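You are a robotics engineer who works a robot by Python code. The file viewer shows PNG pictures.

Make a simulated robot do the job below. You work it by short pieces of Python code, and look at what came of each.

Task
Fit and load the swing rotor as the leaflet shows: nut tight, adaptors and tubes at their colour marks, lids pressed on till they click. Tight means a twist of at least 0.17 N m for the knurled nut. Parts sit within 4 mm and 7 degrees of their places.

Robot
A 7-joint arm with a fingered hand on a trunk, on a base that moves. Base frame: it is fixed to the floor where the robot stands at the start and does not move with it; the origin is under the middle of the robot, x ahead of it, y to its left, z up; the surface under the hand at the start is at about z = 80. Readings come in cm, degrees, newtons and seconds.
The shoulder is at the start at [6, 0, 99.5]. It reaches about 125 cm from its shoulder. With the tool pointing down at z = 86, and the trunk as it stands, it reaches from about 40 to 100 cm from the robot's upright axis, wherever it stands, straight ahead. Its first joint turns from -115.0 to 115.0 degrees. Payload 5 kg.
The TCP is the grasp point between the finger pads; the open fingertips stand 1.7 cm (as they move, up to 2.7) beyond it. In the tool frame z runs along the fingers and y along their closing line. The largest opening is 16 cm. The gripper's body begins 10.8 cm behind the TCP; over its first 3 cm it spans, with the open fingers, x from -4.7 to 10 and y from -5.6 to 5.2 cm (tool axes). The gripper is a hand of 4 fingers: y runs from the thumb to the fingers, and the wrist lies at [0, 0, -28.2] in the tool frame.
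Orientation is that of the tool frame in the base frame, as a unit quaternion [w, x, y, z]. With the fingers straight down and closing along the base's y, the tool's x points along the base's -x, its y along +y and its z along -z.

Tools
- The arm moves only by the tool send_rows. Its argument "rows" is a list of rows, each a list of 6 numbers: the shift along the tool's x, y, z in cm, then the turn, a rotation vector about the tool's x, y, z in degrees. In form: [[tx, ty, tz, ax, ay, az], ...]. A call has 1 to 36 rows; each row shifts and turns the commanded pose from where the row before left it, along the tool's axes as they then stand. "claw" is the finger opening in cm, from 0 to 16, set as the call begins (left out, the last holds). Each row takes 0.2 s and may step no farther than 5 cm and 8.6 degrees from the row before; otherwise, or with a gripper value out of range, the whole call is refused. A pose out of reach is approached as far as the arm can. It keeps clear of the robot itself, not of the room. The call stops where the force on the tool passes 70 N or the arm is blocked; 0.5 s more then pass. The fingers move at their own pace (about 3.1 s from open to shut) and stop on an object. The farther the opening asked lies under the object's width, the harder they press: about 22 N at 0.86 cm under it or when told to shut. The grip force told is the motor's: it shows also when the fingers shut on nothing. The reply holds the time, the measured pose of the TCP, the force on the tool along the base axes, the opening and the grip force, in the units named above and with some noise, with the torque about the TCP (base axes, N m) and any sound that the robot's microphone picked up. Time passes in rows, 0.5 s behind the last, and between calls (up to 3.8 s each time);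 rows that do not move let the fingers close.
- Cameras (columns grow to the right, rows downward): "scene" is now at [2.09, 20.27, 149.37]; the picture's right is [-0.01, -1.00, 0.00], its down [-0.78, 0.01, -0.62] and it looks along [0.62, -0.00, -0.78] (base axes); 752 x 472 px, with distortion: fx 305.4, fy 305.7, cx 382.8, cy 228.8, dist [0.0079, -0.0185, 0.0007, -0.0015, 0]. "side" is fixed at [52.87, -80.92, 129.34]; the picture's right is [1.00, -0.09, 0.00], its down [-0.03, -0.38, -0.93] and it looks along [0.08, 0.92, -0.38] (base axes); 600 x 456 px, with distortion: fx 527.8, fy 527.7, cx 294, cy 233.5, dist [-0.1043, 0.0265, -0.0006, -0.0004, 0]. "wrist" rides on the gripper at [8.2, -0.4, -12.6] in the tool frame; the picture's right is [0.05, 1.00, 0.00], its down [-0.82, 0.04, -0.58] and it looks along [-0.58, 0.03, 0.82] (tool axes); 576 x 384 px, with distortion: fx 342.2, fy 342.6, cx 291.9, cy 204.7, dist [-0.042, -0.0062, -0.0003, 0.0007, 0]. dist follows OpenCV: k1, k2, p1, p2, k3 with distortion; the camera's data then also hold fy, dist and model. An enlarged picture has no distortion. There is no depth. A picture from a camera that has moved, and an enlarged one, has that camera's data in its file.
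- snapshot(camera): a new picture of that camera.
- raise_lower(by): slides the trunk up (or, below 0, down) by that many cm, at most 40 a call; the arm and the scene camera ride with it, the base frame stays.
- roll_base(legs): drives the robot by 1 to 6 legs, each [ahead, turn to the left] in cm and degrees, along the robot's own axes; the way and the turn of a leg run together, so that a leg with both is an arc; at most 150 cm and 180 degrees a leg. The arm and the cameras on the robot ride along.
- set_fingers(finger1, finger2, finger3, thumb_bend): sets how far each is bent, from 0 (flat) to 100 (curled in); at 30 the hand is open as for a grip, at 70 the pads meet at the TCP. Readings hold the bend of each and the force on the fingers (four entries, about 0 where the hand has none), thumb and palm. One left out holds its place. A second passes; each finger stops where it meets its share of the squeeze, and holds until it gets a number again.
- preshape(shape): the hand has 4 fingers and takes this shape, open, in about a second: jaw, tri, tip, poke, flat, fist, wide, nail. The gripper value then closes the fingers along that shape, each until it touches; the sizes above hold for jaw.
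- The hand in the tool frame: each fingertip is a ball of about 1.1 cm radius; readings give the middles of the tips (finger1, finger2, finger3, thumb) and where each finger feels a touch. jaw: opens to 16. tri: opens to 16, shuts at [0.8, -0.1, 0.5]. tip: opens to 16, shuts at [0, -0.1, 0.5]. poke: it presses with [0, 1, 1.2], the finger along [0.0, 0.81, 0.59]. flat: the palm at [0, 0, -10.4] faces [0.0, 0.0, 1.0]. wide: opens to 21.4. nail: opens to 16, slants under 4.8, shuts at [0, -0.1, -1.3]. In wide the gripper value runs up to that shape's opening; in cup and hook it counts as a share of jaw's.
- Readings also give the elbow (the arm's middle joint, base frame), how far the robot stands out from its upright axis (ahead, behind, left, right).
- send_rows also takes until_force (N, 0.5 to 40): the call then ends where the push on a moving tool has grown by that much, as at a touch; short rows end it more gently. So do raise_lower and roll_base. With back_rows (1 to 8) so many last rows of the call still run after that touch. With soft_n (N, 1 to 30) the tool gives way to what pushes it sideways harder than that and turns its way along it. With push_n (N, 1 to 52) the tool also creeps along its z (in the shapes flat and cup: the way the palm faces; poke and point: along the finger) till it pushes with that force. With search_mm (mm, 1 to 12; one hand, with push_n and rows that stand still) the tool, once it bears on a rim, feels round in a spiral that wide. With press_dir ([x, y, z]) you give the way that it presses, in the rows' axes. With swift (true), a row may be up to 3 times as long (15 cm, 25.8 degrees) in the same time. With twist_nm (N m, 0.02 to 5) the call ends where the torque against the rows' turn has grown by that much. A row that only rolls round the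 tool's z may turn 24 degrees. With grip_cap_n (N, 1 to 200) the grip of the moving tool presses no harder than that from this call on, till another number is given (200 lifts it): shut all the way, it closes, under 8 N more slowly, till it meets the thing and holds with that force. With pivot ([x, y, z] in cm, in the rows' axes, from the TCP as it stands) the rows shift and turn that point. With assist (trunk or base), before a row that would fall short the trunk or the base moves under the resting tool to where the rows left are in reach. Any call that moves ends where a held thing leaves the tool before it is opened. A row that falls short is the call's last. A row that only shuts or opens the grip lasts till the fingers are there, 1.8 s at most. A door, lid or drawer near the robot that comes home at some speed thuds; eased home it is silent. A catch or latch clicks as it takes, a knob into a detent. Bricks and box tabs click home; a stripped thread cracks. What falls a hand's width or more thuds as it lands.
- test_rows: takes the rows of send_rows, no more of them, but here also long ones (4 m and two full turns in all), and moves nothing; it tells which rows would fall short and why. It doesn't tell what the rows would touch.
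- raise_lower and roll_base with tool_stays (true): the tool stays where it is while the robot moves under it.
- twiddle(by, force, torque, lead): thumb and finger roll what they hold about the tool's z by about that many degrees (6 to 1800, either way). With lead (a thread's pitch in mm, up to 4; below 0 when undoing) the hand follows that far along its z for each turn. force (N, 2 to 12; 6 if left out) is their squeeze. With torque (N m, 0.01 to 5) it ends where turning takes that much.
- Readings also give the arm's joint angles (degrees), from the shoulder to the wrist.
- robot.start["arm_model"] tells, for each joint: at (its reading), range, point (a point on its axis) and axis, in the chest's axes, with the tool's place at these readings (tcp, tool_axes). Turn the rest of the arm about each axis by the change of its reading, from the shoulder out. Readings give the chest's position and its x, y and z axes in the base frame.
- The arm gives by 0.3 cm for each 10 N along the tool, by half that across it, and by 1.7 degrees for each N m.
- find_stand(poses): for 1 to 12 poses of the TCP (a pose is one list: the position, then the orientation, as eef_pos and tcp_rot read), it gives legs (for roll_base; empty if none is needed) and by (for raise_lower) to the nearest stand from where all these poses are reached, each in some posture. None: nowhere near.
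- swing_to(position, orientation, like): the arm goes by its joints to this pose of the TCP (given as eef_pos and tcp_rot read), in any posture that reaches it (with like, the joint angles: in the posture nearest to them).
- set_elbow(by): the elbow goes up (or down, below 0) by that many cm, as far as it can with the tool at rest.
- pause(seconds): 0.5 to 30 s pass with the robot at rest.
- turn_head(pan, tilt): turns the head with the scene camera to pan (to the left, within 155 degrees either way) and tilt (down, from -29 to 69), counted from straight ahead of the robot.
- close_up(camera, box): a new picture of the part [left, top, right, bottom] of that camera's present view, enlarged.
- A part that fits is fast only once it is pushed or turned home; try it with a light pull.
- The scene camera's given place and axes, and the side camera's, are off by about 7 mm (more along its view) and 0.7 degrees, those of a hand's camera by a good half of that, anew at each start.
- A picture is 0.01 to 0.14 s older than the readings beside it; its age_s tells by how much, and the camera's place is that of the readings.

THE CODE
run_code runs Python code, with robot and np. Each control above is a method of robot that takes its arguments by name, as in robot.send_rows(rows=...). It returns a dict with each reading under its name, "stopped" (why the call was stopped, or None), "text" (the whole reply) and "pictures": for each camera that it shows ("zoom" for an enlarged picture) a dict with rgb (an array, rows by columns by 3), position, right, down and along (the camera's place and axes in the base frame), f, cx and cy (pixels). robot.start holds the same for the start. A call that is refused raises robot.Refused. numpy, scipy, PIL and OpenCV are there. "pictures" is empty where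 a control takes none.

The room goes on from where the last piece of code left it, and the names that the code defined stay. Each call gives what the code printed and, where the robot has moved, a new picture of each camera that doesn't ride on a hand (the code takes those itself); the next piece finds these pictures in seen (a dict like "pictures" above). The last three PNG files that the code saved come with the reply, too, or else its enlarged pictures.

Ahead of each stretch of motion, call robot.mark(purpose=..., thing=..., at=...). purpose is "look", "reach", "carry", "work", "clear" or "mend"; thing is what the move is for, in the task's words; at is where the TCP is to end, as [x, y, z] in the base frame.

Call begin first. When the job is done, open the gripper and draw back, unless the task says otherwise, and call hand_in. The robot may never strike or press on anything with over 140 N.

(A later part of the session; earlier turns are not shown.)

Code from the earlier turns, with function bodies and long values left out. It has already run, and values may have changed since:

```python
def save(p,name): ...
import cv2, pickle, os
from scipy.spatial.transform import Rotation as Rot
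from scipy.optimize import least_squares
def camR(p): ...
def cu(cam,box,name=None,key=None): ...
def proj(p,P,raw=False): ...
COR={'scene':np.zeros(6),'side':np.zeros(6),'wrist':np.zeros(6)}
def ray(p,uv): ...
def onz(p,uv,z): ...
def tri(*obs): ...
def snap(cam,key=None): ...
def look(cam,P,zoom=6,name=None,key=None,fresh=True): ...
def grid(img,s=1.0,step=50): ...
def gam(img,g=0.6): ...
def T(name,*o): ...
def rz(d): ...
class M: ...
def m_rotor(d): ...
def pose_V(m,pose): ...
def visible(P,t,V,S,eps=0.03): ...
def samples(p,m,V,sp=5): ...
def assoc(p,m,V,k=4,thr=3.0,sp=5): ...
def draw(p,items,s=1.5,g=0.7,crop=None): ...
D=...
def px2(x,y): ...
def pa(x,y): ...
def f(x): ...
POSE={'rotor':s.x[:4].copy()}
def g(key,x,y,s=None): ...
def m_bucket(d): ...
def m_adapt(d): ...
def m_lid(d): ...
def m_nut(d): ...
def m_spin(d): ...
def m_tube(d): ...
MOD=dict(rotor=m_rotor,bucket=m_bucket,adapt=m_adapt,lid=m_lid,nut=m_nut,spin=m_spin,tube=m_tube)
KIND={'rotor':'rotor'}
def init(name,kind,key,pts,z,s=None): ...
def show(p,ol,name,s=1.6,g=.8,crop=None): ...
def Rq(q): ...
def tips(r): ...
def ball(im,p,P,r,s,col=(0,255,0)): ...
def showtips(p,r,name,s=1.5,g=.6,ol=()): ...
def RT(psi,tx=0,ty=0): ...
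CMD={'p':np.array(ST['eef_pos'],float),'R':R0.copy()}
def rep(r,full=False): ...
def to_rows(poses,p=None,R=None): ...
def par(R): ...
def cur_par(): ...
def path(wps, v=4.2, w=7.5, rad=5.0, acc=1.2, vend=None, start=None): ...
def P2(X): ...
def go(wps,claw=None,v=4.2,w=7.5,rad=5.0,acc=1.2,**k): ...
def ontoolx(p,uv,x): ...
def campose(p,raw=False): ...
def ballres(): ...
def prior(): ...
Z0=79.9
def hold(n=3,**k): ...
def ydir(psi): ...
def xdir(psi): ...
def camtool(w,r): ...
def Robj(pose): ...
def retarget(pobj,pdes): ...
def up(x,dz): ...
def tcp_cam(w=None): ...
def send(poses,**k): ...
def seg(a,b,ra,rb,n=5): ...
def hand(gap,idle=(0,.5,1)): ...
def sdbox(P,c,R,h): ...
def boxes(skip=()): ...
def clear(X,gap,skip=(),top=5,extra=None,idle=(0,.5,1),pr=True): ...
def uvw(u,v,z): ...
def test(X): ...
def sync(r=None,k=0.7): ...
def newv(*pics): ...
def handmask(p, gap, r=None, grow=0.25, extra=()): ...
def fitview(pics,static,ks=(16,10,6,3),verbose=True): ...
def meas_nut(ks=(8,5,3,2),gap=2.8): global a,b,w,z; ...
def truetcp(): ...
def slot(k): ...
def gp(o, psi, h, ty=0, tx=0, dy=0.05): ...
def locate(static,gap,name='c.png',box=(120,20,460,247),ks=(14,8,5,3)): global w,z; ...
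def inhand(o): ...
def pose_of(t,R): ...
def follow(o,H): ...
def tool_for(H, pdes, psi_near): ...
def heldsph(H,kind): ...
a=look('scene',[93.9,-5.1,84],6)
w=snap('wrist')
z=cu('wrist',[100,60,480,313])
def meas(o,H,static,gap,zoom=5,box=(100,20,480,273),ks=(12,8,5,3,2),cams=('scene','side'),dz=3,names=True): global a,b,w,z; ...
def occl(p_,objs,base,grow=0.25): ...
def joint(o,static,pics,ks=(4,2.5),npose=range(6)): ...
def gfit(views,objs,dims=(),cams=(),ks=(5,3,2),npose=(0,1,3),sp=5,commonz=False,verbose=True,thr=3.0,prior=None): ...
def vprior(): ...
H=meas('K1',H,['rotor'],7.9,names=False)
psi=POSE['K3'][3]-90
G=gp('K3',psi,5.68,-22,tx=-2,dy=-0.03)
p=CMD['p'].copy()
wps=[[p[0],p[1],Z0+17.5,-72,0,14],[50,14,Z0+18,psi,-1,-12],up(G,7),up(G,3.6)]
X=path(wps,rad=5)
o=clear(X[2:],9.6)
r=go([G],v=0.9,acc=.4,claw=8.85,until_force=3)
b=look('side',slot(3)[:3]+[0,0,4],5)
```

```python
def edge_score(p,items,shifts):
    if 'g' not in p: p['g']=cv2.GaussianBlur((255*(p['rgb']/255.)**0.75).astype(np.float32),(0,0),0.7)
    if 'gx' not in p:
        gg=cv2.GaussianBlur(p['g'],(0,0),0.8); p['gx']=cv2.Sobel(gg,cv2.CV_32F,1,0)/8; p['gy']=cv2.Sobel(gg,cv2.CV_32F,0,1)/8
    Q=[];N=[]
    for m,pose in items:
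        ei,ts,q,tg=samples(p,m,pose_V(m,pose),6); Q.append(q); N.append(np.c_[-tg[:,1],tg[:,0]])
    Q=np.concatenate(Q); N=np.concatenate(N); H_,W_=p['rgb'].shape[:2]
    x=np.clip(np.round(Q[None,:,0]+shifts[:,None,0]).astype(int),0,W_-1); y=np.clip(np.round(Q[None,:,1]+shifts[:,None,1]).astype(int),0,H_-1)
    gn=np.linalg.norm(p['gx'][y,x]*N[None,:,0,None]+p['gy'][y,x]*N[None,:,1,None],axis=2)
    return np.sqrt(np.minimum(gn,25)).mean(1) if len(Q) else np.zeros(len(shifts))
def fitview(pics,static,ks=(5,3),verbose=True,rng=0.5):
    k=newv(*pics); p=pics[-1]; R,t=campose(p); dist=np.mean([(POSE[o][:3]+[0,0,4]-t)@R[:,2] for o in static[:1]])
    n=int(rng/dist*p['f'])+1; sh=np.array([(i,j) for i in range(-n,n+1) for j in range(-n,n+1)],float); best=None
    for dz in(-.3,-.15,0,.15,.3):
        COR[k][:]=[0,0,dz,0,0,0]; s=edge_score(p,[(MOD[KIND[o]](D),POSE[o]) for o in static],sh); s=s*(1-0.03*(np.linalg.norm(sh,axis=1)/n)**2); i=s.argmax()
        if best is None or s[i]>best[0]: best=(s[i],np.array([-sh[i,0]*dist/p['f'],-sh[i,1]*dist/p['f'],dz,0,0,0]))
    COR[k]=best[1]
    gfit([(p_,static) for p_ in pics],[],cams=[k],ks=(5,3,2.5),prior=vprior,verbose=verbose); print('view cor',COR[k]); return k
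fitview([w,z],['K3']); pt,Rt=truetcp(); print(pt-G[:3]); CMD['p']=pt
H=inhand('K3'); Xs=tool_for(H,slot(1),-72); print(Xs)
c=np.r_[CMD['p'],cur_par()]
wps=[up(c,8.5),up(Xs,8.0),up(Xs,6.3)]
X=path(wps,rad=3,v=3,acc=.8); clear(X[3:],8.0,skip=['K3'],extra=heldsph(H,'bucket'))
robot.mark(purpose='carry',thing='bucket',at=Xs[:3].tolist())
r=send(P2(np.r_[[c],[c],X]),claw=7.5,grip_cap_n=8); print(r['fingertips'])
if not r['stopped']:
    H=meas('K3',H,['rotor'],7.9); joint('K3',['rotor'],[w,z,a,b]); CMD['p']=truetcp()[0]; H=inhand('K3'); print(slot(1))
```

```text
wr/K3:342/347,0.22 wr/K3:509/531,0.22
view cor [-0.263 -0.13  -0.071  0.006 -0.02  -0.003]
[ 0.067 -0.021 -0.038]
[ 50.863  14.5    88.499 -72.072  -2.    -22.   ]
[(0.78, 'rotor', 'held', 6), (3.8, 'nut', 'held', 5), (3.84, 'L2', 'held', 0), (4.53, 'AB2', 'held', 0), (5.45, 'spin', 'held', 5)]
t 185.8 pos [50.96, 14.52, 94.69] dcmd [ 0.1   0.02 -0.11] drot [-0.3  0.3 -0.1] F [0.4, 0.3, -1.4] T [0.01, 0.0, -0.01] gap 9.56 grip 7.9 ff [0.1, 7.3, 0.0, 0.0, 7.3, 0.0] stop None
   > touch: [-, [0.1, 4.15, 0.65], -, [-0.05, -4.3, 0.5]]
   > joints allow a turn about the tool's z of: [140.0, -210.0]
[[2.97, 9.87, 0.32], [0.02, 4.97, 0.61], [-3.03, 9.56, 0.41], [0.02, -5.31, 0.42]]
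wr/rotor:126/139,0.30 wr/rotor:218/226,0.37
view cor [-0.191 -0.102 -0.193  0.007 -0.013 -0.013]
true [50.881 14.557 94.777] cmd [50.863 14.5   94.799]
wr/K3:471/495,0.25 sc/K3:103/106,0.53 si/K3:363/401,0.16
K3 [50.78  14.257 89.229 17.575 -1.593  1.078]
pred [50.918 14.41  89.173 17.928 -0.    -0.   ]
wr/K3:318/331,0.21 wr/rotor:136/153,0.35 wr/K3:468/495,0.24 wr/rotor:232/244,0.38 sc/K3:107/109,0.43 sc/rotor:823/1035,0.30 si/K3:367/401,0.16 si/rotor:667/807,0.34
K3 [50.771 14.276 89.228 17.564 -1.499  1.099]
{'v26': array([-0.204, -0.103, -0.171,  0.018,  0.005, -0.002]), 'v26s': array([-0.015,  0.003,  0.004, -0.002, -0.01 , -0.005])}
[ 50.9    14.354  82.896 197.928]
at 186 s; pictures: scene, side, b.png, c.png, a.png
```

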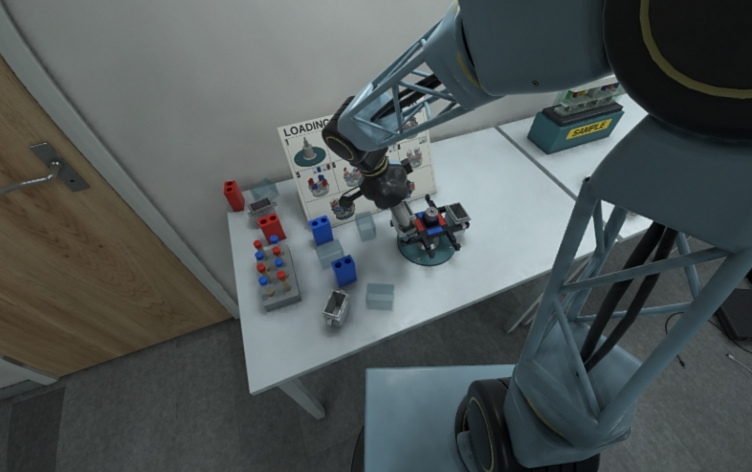

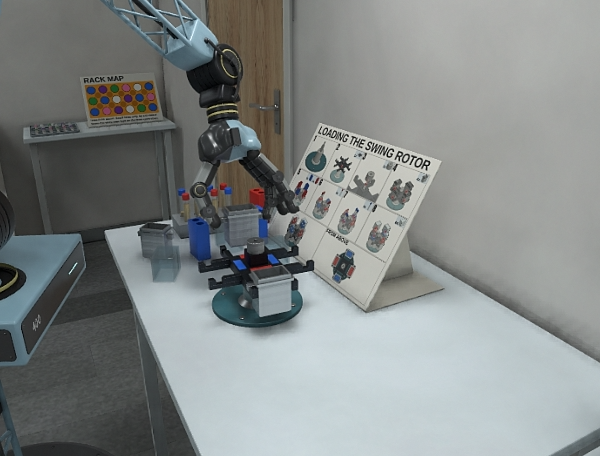

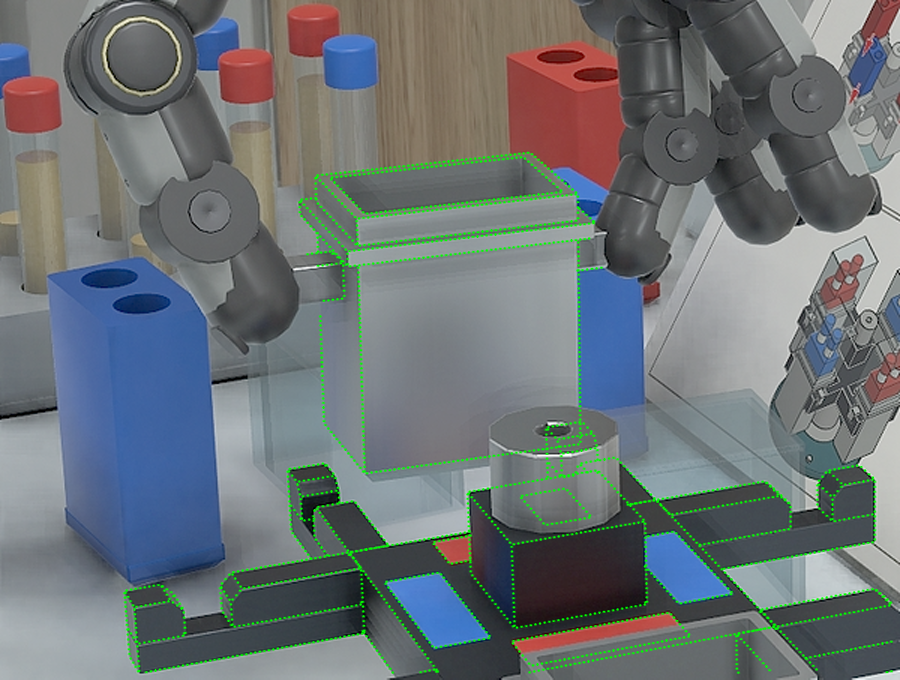

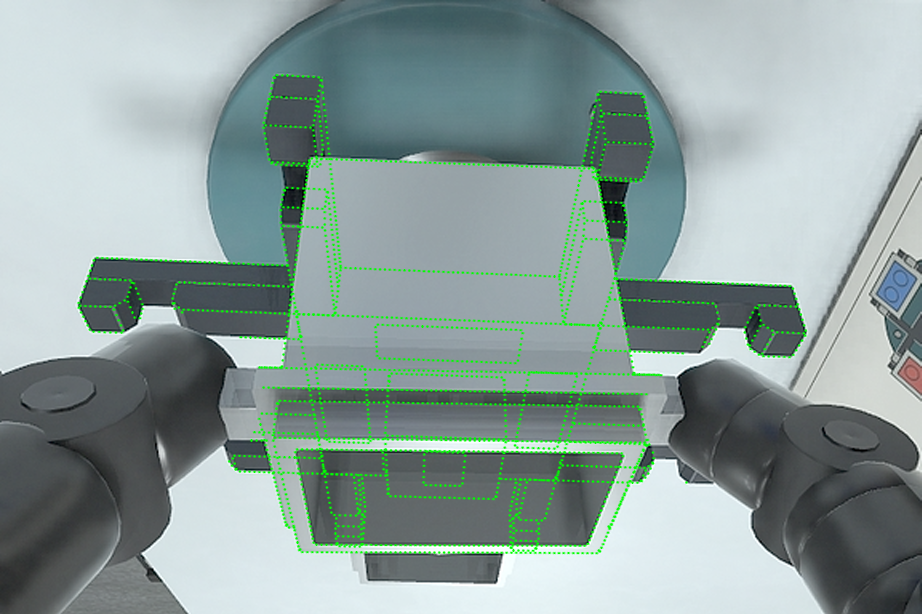

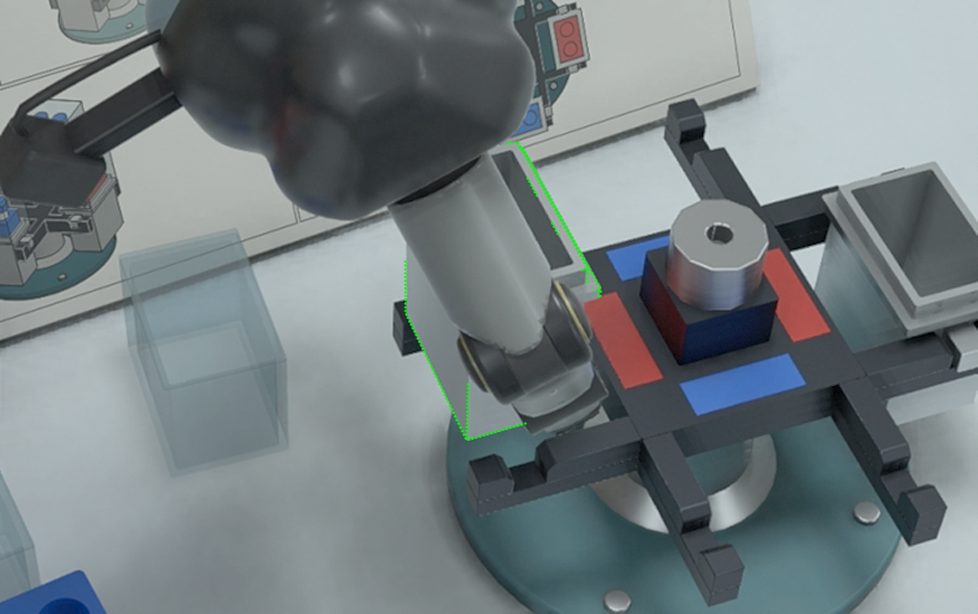

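```python
def place_bucket(o,k,H):
    Xs=tool_for(H,slot(k),CMD['psi']); print(Xs)
    r=go([up(Xs,5.8),up(Xs,-0.15)],v=0.5,w=1.5,acc=0.3,rad=0.3,until_force=3); print('left',CMD['p'][2]-Xs[2])
    H=meas(o,H,['rotor'],7.9); joint(o,['rotor'],[w,z,a,b]); CMD['p']=truetcp()[0]; print('slot',slot(k))
db=np.array([-0.13,-0.02,-0.03,0,0,0]); COR['wrist']=COR['wrist']+db; COR[w['vid']]=COR[w['vid']]-db
CMD['p']=truetcp()[0]; H=inhand('K3'); print(H[0])
place_bucket('K3',1,H)
```

```text
[ 1.897 -0.504  5.189]
[ 51.034  14.485  88.44  -72.021  -3.543 -20.903]
t 189.5 pos [50.92, 14.4, 88.29] dcmd [-0.11 -0.08 -0.26] drot [ 0.   0.3 -0.5] F [0.3, -0.8, 0.1] T [0.02, -0.02, 0.01] gap 9.54 grip 7.7 ff [0.0, 7.6, 0.1, 0.0, 7.5, 0.0] stop stopped in row 15: the force on the tool changed by as much as was asked; the commanded pose now lies on the row's line, as far along as the tool got
   > touch: [-, [0.03, 4.19, 0.58], -, [0.01, -4.3, 0.35]]
   > joints allow a turn about the tool's z of: [130.0, -220.0]
   > stopped in row 15: the force on the tool changed by as much as was asked; the commanded pose now lies on the row's line, as far along as the tool got
left 0.1100769484188362
wr/rotor:309/351,0.32 wr/rotor:188/188,0.36
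view cor [-0.038 -0.164 -0.072  0.021 -0.008 -0.058]
true [51.054 14.468 88.447] cmd [51.034 14.485 88.55 ]
wr/K3:483/495,0.28 sc/K3:73/95,0.50 si/K3:265/397,0.20
K3 [50.935 14.321 82.92  17.581 -0.084 -0.109]
pred [50.919 14.337 82.903 17.928 -0.    -0.   ]
wr/K3:322/329,0.19 wr/rotor:314/356,0.34 wr/K3:480/493,0.20 wr/rotor:196/196,0.37 sc/K3:90/96,0.52 sc/rotor:765/957,0.29 si/K3:266/397,0.17 si/rotor:693/820,0.42
K3 [50.93  14.325 82.92  17.555 -0.057 -0.077]
{'v27': array([-0.04 , -0.164, -0.051,  0.018, -0.004, -0.059]), 'v27s': array([-0.014,  0.005,  0.012, -0.006, -0.011, -0.   ])}
slot [ 50.9    14.354  82.896 197.928]
at 190 s; pictures: scene, side, b.png, c.png, a.png
```

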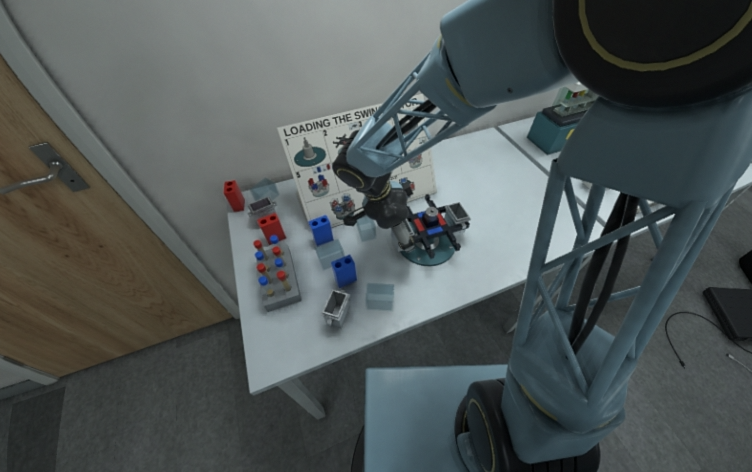

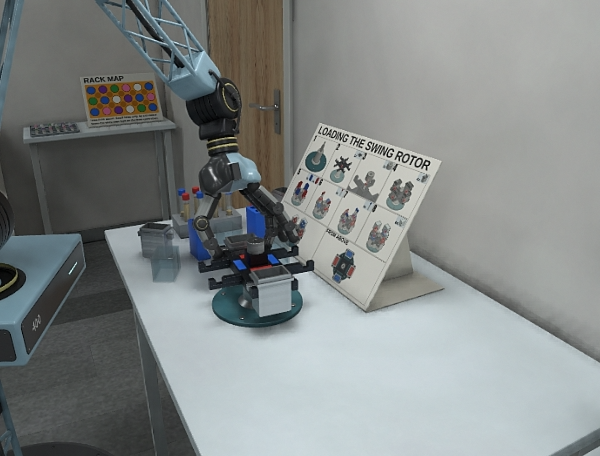

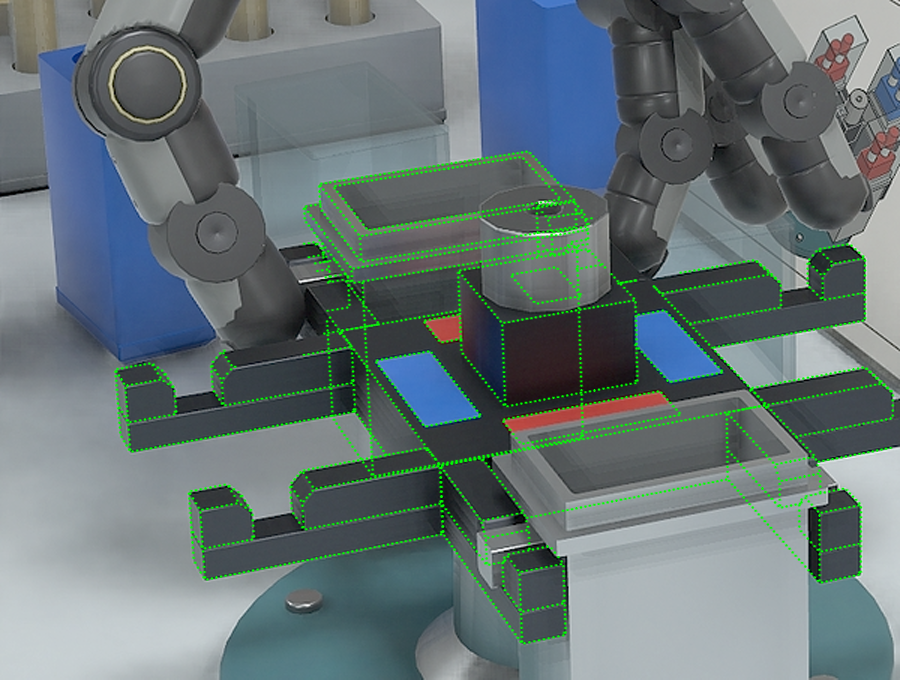

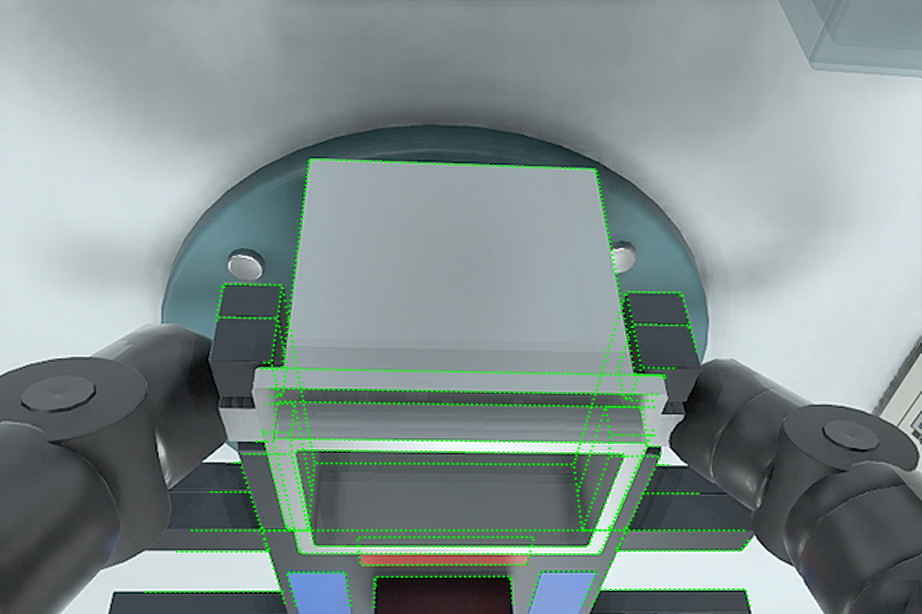

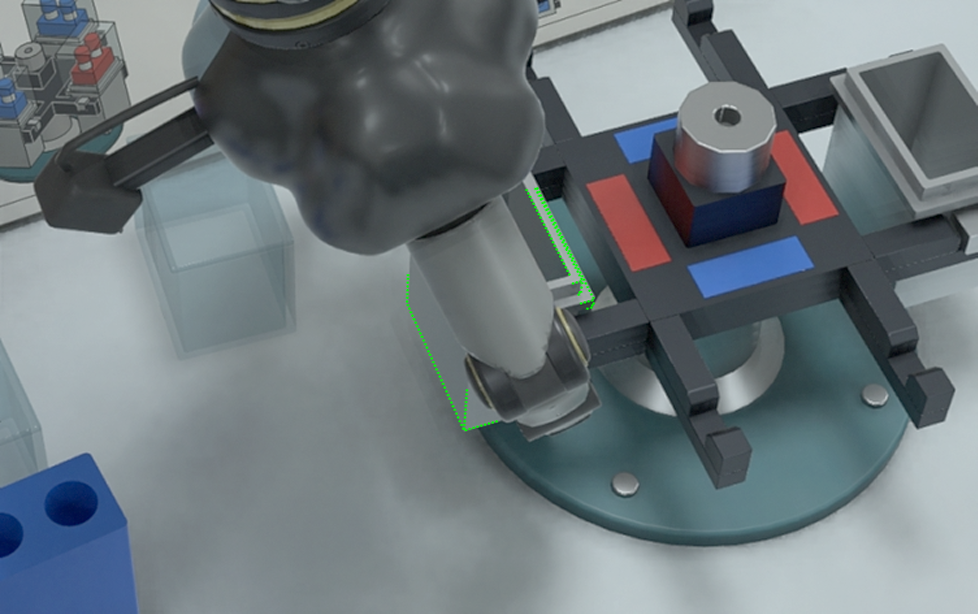

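```python
def gpp(pose,psi,h,ty=0,tx=0,dy=0.05):
    POSE['tmp']=np.array(pose,float); x=gp('tmp',psi,h,ty,tx,dy); POSE.pop('tmp'); return x
def reach(xs):
    r=robot.find_stand(poses=[list(map(float,np.r_[x[:3],np.roll(Rot.from_matrix(RT(*x[3:])).as_quat(),1)])) for x in xs]); print(r['text'])
for o,psi,k,tys in(('K4',POSE['K4'][3]+90,0,(15,20,24)),('K2',POSE['K2'][3]+90,2,(-15,-20,-24))):
    for ty in tys:
        G=gp(o,psi,5.56,ty,dy=0.12); print(o,round(psi),ty,end=' '); clear([G,up(G,3),up(G,8)],9.4,skip=[o],top=4)
        Xs=gpp(slot(k),17.93,5.56,ty); print('   slot',end=' '); clear([Xs,up(Xs,6)],9.0,top=4,skip=[o])
    reach([G,Xs])
```

```text
K4 33 15 [(2.1, 'leaflet', 'th', 2), (2.86, 'AR1', 'idle', 0), (3.14, 'table', 'idle', 0), (4.13, 'wall', 'wrist', 0)]
   slot [(-0.11, 'rotor', 'idle', 0), (0.21, 'K3', 'idle', 0), (2.24, 'L2', 'idle', 0), (3.12, 'K1', 'ttip', 0)]
K4 33 20 [(1.79, 'wall', 'wrist', 0), (2.28, 'AR1', 'idle', 0), (2.51, 'leaflet', 'th', 2), (2.89, 'table', 'idle', 0)]
   slot [(0.03, 'rotor', 'idle', 0), (0.32, 'K3', 'idle', 0), (2.04, 'L2', 'idle', 0), (3.12, 'K1', 'ttip', 0)]
K4 33 24 [(-0.03, 'wall', 'wrist', 0), (1.84, 'AR1', 'idle', 0), (2.7, 'table', 'idle', 0), (2.86, 'leaflet', 'th', 2)]
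   slot [(0.19, 'rotor', 'idle', 0), (0.44, 'K3', 'idle', 0), (1.89, 'L2', 'idle', 0), (3.13, 'K1', 'ttip', 0)]
legs: [[0.0, 26.6], [16.77, 0.0], [0.0, -26.6]]
by: 10.0
K2 72 -15 [(0.8, 'AB2', 'th', 0), (3.14, 'table', 'idle', 0), (3.32, 'L1', 'th', 0), (7.89, 'L3', 'th', 0)]
   slot [(-0.11, 'rotor', 'idle', 0), (0.19, 'K3', 'idle', 0), (2.85, 'K1', 'ttip', 0), (3.38, 'L1', 'idle', 0)]
K2 72 -20 [(1.0, 'AB2', 'th', 0), (2.89, 'table', 'idle', 0), (3.09, 'L1', 'th', 0), (7.94, 'L3', 'ttip', 0)]
   slot [(0.03, 'rotor', 'idle', 0), (0.31, 'K3', 'idle', 0), (2.86, 'K1', 'ttip', 0), (3.12, 'L1', 'idle', 0)]
K2 72 -24 [(1.17, 'AB2', 'th', 0), (2.7, 'table', 'idle', 0), (2.91, 'L1', 'th', 0), (7.95, 'L3', 'ttip', 0)]
   slot [(0.19, 'rotor', 'idle', 0), (0.44, 'K3', 'idle', 0), (2.86, 'K1', 'ttip', 0), (2.92, 'L1', 'idle', 0)]
legs: [[-7.5, 0.0]]
by: 0.0
at 190 s; pictures: scene, side
```

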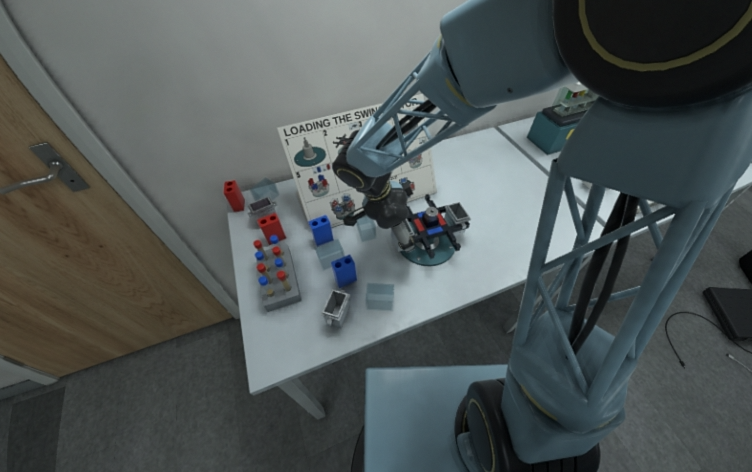

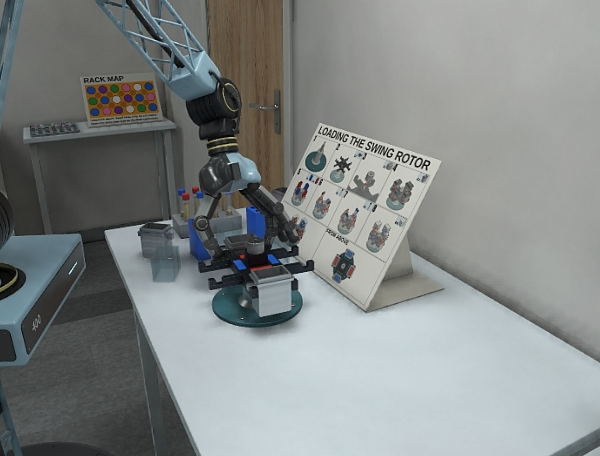

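```python
p=CMD['p'].copy(); c=np.r_[p,cur_par()]
def dry(wps):
    X=path(wps,v=8,w=15,acc=100); test(X)
for ty in(12,16,20):
    G=gp('K4',POSE['K4'][3]+90,5.56,ty,dy=0.12); Xs=gpp(slot(0),17.93,5.56,ty)
    print('K4',ty); dry([up(c,9),up(G,12),G,up(G,12),up(Xs,9),Xs])
for ty in(-12,-16,-20):
    G=gp('K2',POSE['K2'][3]+90,5.56,ty,dy=0.12); Xs=gpp(slot(2),17.93,5.56,ty)
    print('K2',ty); dry([up(c,9),up(G,10),G,up(G,10),up(Xs,9),Xs])
```

```text
K4 12
every row is in reach
fingertips at the last pose, as now bent (base frame): [[55.1, 17.6, 88.7], [59.3, 13.9, 87.9], [60.7, 19.2, 87.5], [62.5, 4.1, 88.1]]
K4 16
every row is in reach
fingertips at the last pose, as now bent (base frame): [[55.2, 17.6, 88.9], [59.3, 13.9, 87.9], [60.7, 19.2, 87.3], [62.5, 4.1, 88.1]]
K4 20
every row is in reach
fingertips at the last pose, as now bent (base frame): [[55.2, 17.7, 89.1], [59.3, 13.9, 87.9], [60.6, 19.2, 87.1], [62.5, 4.2, 88.1]]
K2 -12
would fall short: row 14, 15, 16 (row 14: the arm would meet the robot's body; short by 6.6 cm and 12.0 degrees; another posture of the arm reaches the last pose; with assist the robot looks for a place from which the rows are in reach)
fingertips at the last pose, as now bent (base frame): [[39.7, 12.7, 87.6], [44.0, 9.0, 88.0], [45.4, 14.3, 88.8], [47.1, -0.8, 88.2]]
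K2 -16
would fall short: row 9, 10, 13, 14, 15, 16, 17 (row 9: the arm would meet the robot's body; short by 2.5 cm and 14.0 degrees; another posture of the arm reaches the last pose; with assist the robot looks for a place from which the rows are in reach)
fingertips at the last pose, as now bent (base frame): [[39.8, 12.7, 87.4], [44.0, 9.0, 88.0], [45.3, 14.3, 89.0], [47.1, -0.8, 88.2]]
K2 -20
would fall short: row 7, 8, 9, 10, 11, 12, 13, 14, 15, 16, 17 (row 7: the arm would meet the robot's body; short by 0.4 cm and 2.0 degrees; the last pose is in reach with the trunk moved by -5.0 cm; with assist the robot looks for a place from which the rows are in reach)
fingertips at the last pose, as now bent (base frame): [[39.8, 12.7, 87.1], [44.0, 9.0, 88.0], [45.3, 14.3, 89.2], [47.1, -0.8, 88.2]]
at 190 s; pictures: scene, side
```

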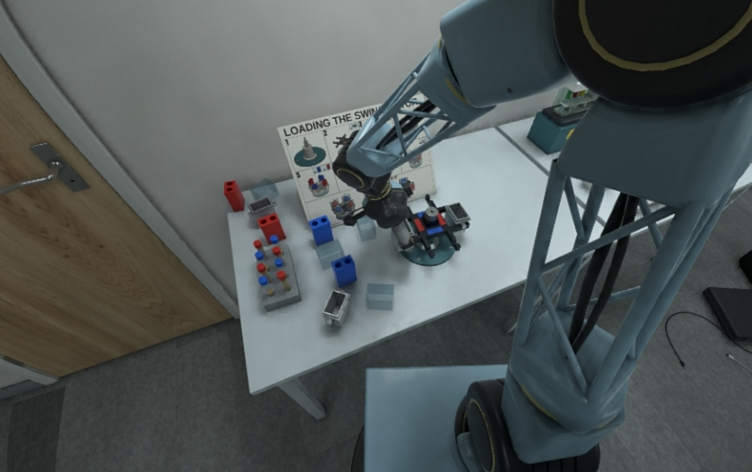

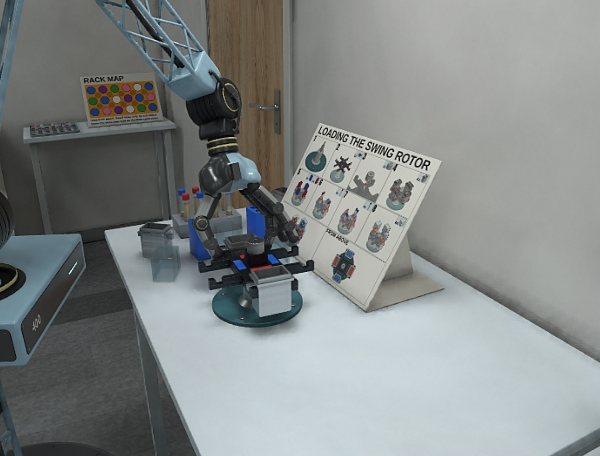

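```python
psi=POSE['K4'][3]+90; G=gp('K4',psi,5.56,19,dy=0.12)
robot.mark(purpose='clear',thing='bucket',at=[p[0],p[1],p[2]+7])
wps=[[p[0],p[1],Z0+17,-72,-2,-17],[*uvw(60,19,Z0+18),-10,0,0],[*uvw(74,28.5,Z0+16),psi,0,14],up(G,7),up(G,3.6)]
X=path(wps,rad=6,w=8.3); o=clear(X[2:],9.6); test(np.r_[X,[G]])
if o[0][0]>0.8:
    r=hold(1,claw=9.6)
    robot.mark(purpose='reach',thing='bucket',at=G[:3].tolist())
    r=go(wps,rad=6,w=8.3); print(r['fingertips'])
    locate(['K4'],9.6); show(w,['K4','L4','AR1','AR2'],'b.png',1.8,.7)
```

```text
[(1.71, 'leaflet', 'th', 14), (2.14, 'K4', 'ttip', 18), (2.26, 'wall', 'wrist', 17), (3.1, 'K3', 'ttip', 0), (3.83, 'rotor', 'ttip', 0)]
every row is in reach
fingertips at the last pose, as now bent (base frame): [[54.3, 60.8, 86.0], [59.2, 58.3, 84.8], [59.2, 63.7, 84.0], [64.8, 49.6, 85.0]]
t 190.2 pos [50.92, 14.4, 88.3] dcmd [-0.14 -0.05 -0.14] drot [ 0.   0.3 -0.5] F [-0.7, -0.7, 0.4] T [0.0, 0.01, 0.03] gap 9.87 grip 5.1 ff [0.0, 1.0, 0.0, 0.0, 1.2, 0.1] stop None
   > mean force: [-0.08, -0.31, 0.18]
   > touch: [-, [-0.03, 4.12, 0.6], -, [-0.02, -4.25, 0.52]]
   > joints allow a turn about the tool's z of: [130.0, -220.0]
t 191.0 pos [51.07, 14.57, 88.63] dcmd [-0.02  0.21  0.12] drot [-1.1 -0.4 -0.3] F [-0.6, -0.3, -0.5] T [-0.01, 0.02, 0.0] gap 9.72 grip 0.0 ff [0.1, 0.1, 0.0, 0.0, 0.1, 0.1] stop stopped in row 2: the held thing left the tool; the commanded pose is now the measured one
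   > joints allow a turn about the tool's z of: [130.0, -220.0]
   > stopped in row 2: the held thing left the tool; the commanded pose is now the measured one
[[2.95, 11.88, -0.89], [-0.02, 6.07, 0.63], [-2.98, 12.44, -1.44], [-0.01, -6.23, 0.37]]
Traceback (most recent call last):
  File "code59", line 10, in <module>
    locate(['K4'],9.6); show(w,['K4','L4','AR1','AR2'],'b.png',1.8,.7)
    ~~~~~~^^^^^^^^^^^^
  File "code44", line 10, in locate
    fitview([w,z],static,ks=ks); pt,Rt=truetcp(); print('true',pt,'cmd',CMD['p'],'read',LAST['r']['eef_pos'],'rot err',par(Rt)-par(CMD['R']))
    ~~~~~~~^^^^^^^^^^^^^^^^^^^^
  File "code55", line 17, in fitview
    COR[k][:]=[0,0,dz,0,0,0]; s=edge_score(p,[(MOD[KIND[o]](D),POSE[o]) for o in static],sh); s=s*(1-0.03*(np.linalg.norm(sh,axis=1)/n)**2); i=s.argmax()
                                ~~~~~~~~~~^^^^^^^^^^^^^^^^^^^^^^^^^^^^^^^^^^^^^^^^^^^^^^^^^^
  File "code55", line 10, in edge_score
    x=np.clip(np.round(Q[None,:,0]+shifts[:,None,0]).astype(int),0,W_-1); y=np.clip(np.round(Q[None,:,1]+shifts[:,None,1]).astype(int),0,H_-1)
                                   ~~~~~~^^^^^^^^^^
IndexError: too many indices for array: array is 1-dimensional, but 2 were indexed
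at 191 s; pictures: scene, side, 286_zoom.png
```

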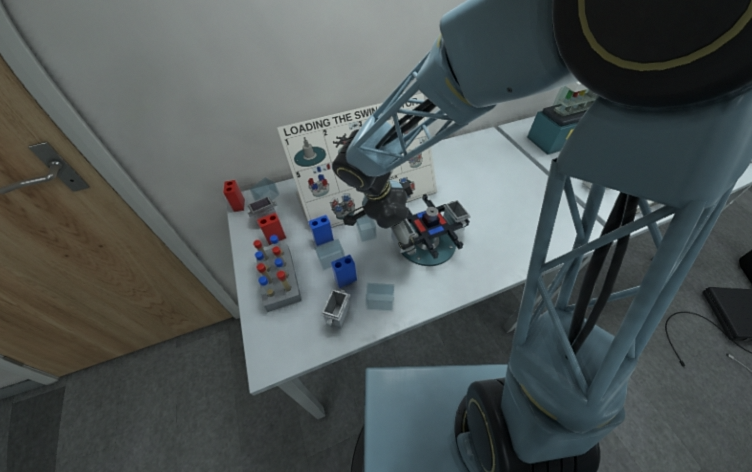

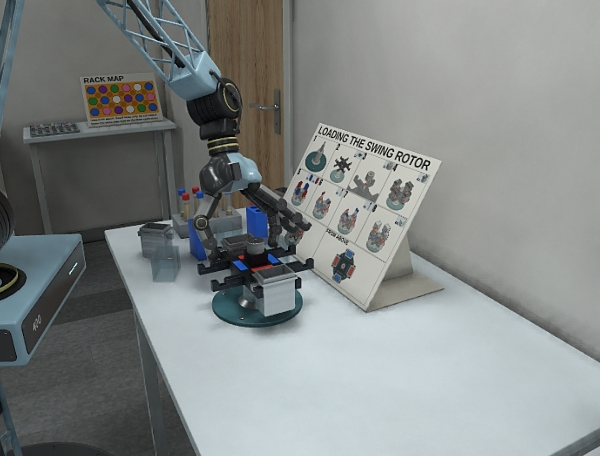

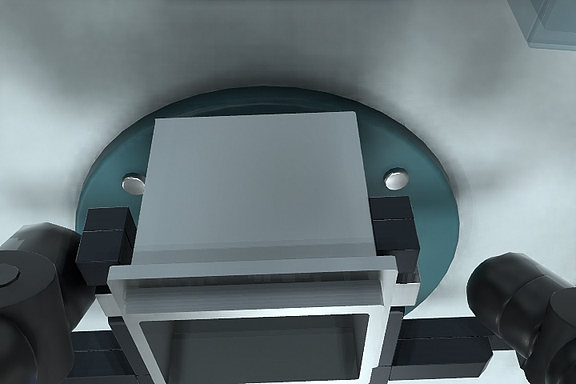

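```python
def turn_all(da,objs):
    c=POSE['rotor'][:2].copy()
    for o in objs: POSE[o][:2]=c+rz(da)[:2,:2]@(POSE[o][:2]-c); POSE[o][3]+=da
ON=['K1','K3']
def fit_rotor(a,b,rng=np.arange(-8,8.1,.5),gap=9.7):
    for p_ in(a,b): handmask(p_,gap); p_['hm']=p_['mask'].copy()
    sc=[]
    for da in rng:
        ps=POSE['rotor'].copy(); ps[3]+=da; sc.append(sum(edge_score(p_,[(m_rotor(D),ps)],np.zeros((1,2)))[0] for p_ in(a,b)))
    da=rng[int(np.argmax(sc))]; turn_all(da,['rotor']+ON); y0=POSE['rotor'][3]
    gfit([(a,['rotor']),(b,['rotor'])],['rotor'],ks=(3,2),npose=(0,1,3)); turn_all(POSE['rotor'][3]-y0,ON)
snap('wrist'); a=look('scene',POSE['rotor'][:3]+[0,0,2],6); b=look('side',POSE['rotor'][:3]+[0,0,2],3.8)
fit_rotor(a,b)
gfit([(a,ON),(b,ON)],ON,ks=(5,3,2),npose=range(6))
b2=look('side',POSE['nut'][:3],6); a2=cu('scene',[421,200,445,230])
POSE['nut'][4:]=0; n0=POSE['nut'].copy()
for da in range(-14,16,2):
    ps=n0.copy(); ps[3]+=da; print(da,round(sum(edge_score(p_,[(m_nut(D),ps)],np.zeros((1,2)))[0] for p_ in(a2,b2)),3),end='; ')
show(b,['rotor']+ON,'b.png',1.6,.6); show(a,['rotor','nut']+ON,'a.png',1.5,.6); show(a2,['nut'],'c.png',1.5,.6)
```

```text
sc/rotor:799/1034,0.33 si/rotor:755/950,0.36
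rotor [53.35   6.625 86.746 22.64  -0.028  0.032]
sc/K1:341/393,0.26 sc/K3:109/111,0.47 si/K1:358/374,0.12 si/K3:211/315,0.19
K1 [  56.332   -0.915   82.948 -157.316    0.024   -0.026]
K3 [50.412 14.073 82.95  22.501  0.225  0.057]
-14 7.302; -12 7.366; -10 7.395; -8 7.36; -6 7.492; -4 7.461; -2 7.319; 0 7.505; 2 7.456; 4 7.323; 6 7.325; 8 7.356; 10 7.443; 12 7.436; 14 7.309;
at 191 s; pictures: b.png, a.png, c.png
```

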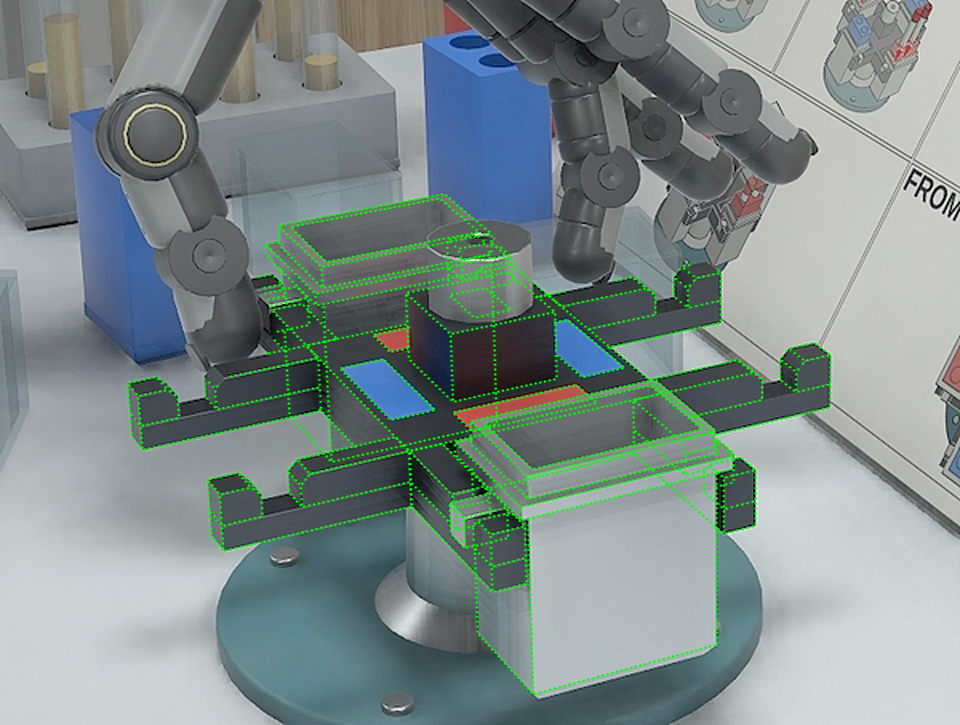

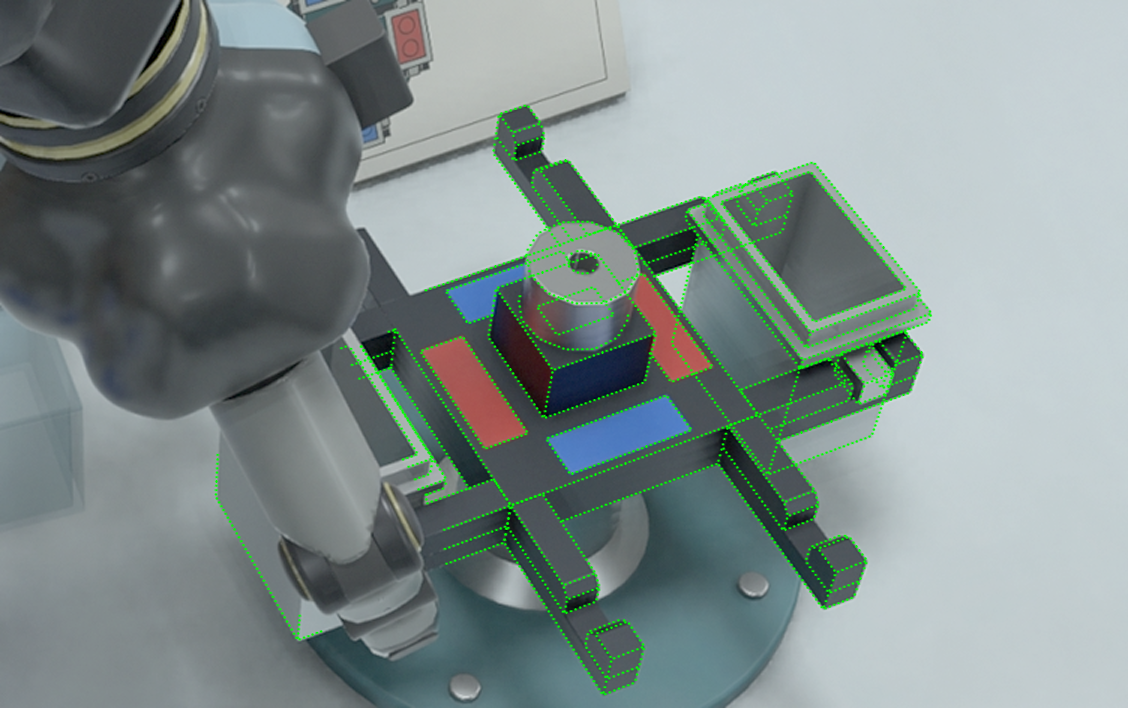

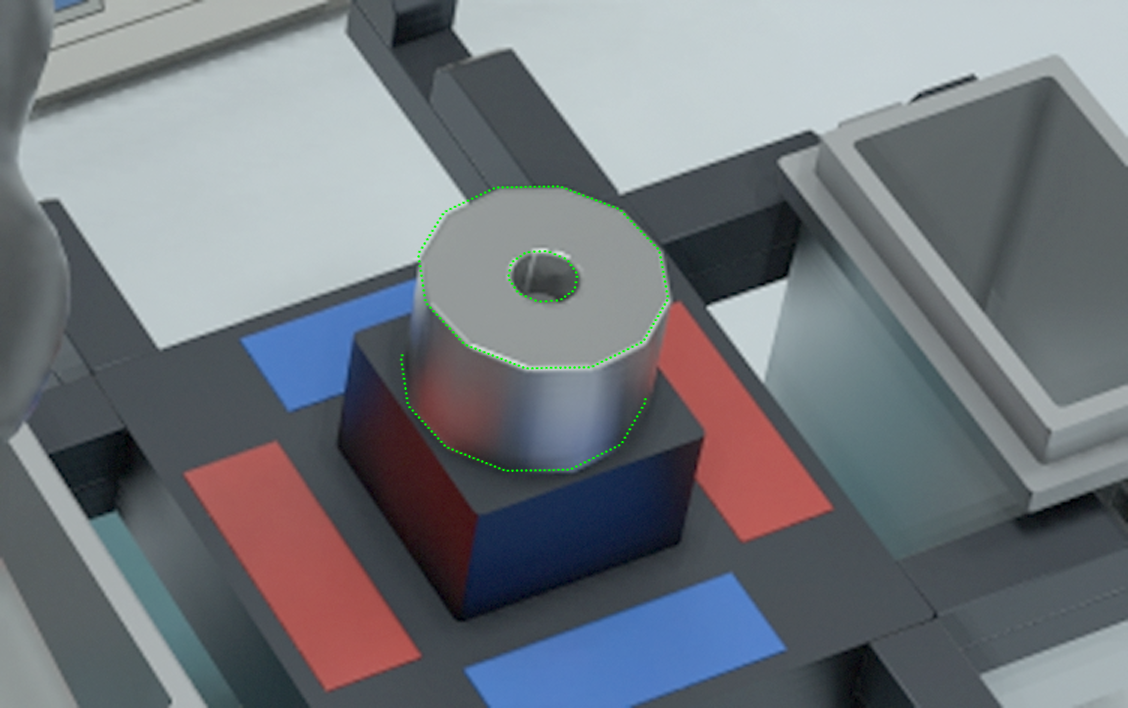

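```python
a2['vid']='none'
gfit([(a2,['nut']),(b2,['nut'])],['nut'],ks=(3,2),npose=(0,1,2,3))
CMD['R']=RT(-72.02,-3.5,-20.9); CMD['psi']=-72; sync(k=0.5); p=CMD['p'].copy()
wps[0]=[p[0]-.15,p[1],Z0+17,-72,-2,-17]
r=go(wps,rad=6,w=8.3,claw=10.0); print(r['fingertips'])
if not r['stopped']:
    locate(['K4'],10); show(w,['K4','L4','AR1','AR2'],'b.png',1.8,.7)
```

```text
sc/nut:129/148,0.35 si/nut:75/75,0.55
nut [ 53.38    6.646  90.776 165.337   0.      0.   ]
t 195.8 pos [62.14, 54.23, 88.95] dcmd [ 0.05  0.03 -0.09] drot [ 0.1  0.2 -0.2] F [0.8, 0.2, -0.3] T [0.01, 0.03, -0.03] gap 9.96 grip 0.1 ff [0.1, 0.0, 0.1, 0.1, 0.0, 0.0] stop None
   > joints allow a turn about the tool's z of: [40.0, -120.0]
[[3.06, 12.47, -1.48], [-0.01, 5.96, 0.57], [-3.09, 12.28, -1.33], [0.01, -6.38, 0.45]]
wr/K4:309/322,0.30 wr/K4:501/540,0.22
view cor [ 0.373 -0.221  0.071  0.016  0.026  0.022]
true [62.017 54.54  88.866] cmd [62.094 54.205 89.038] read [62.14, 54.23, 88.95] rot err [-0.276 -0.236  0.135]
at 196 s; pictures: scene, side, c.png, b.png
```

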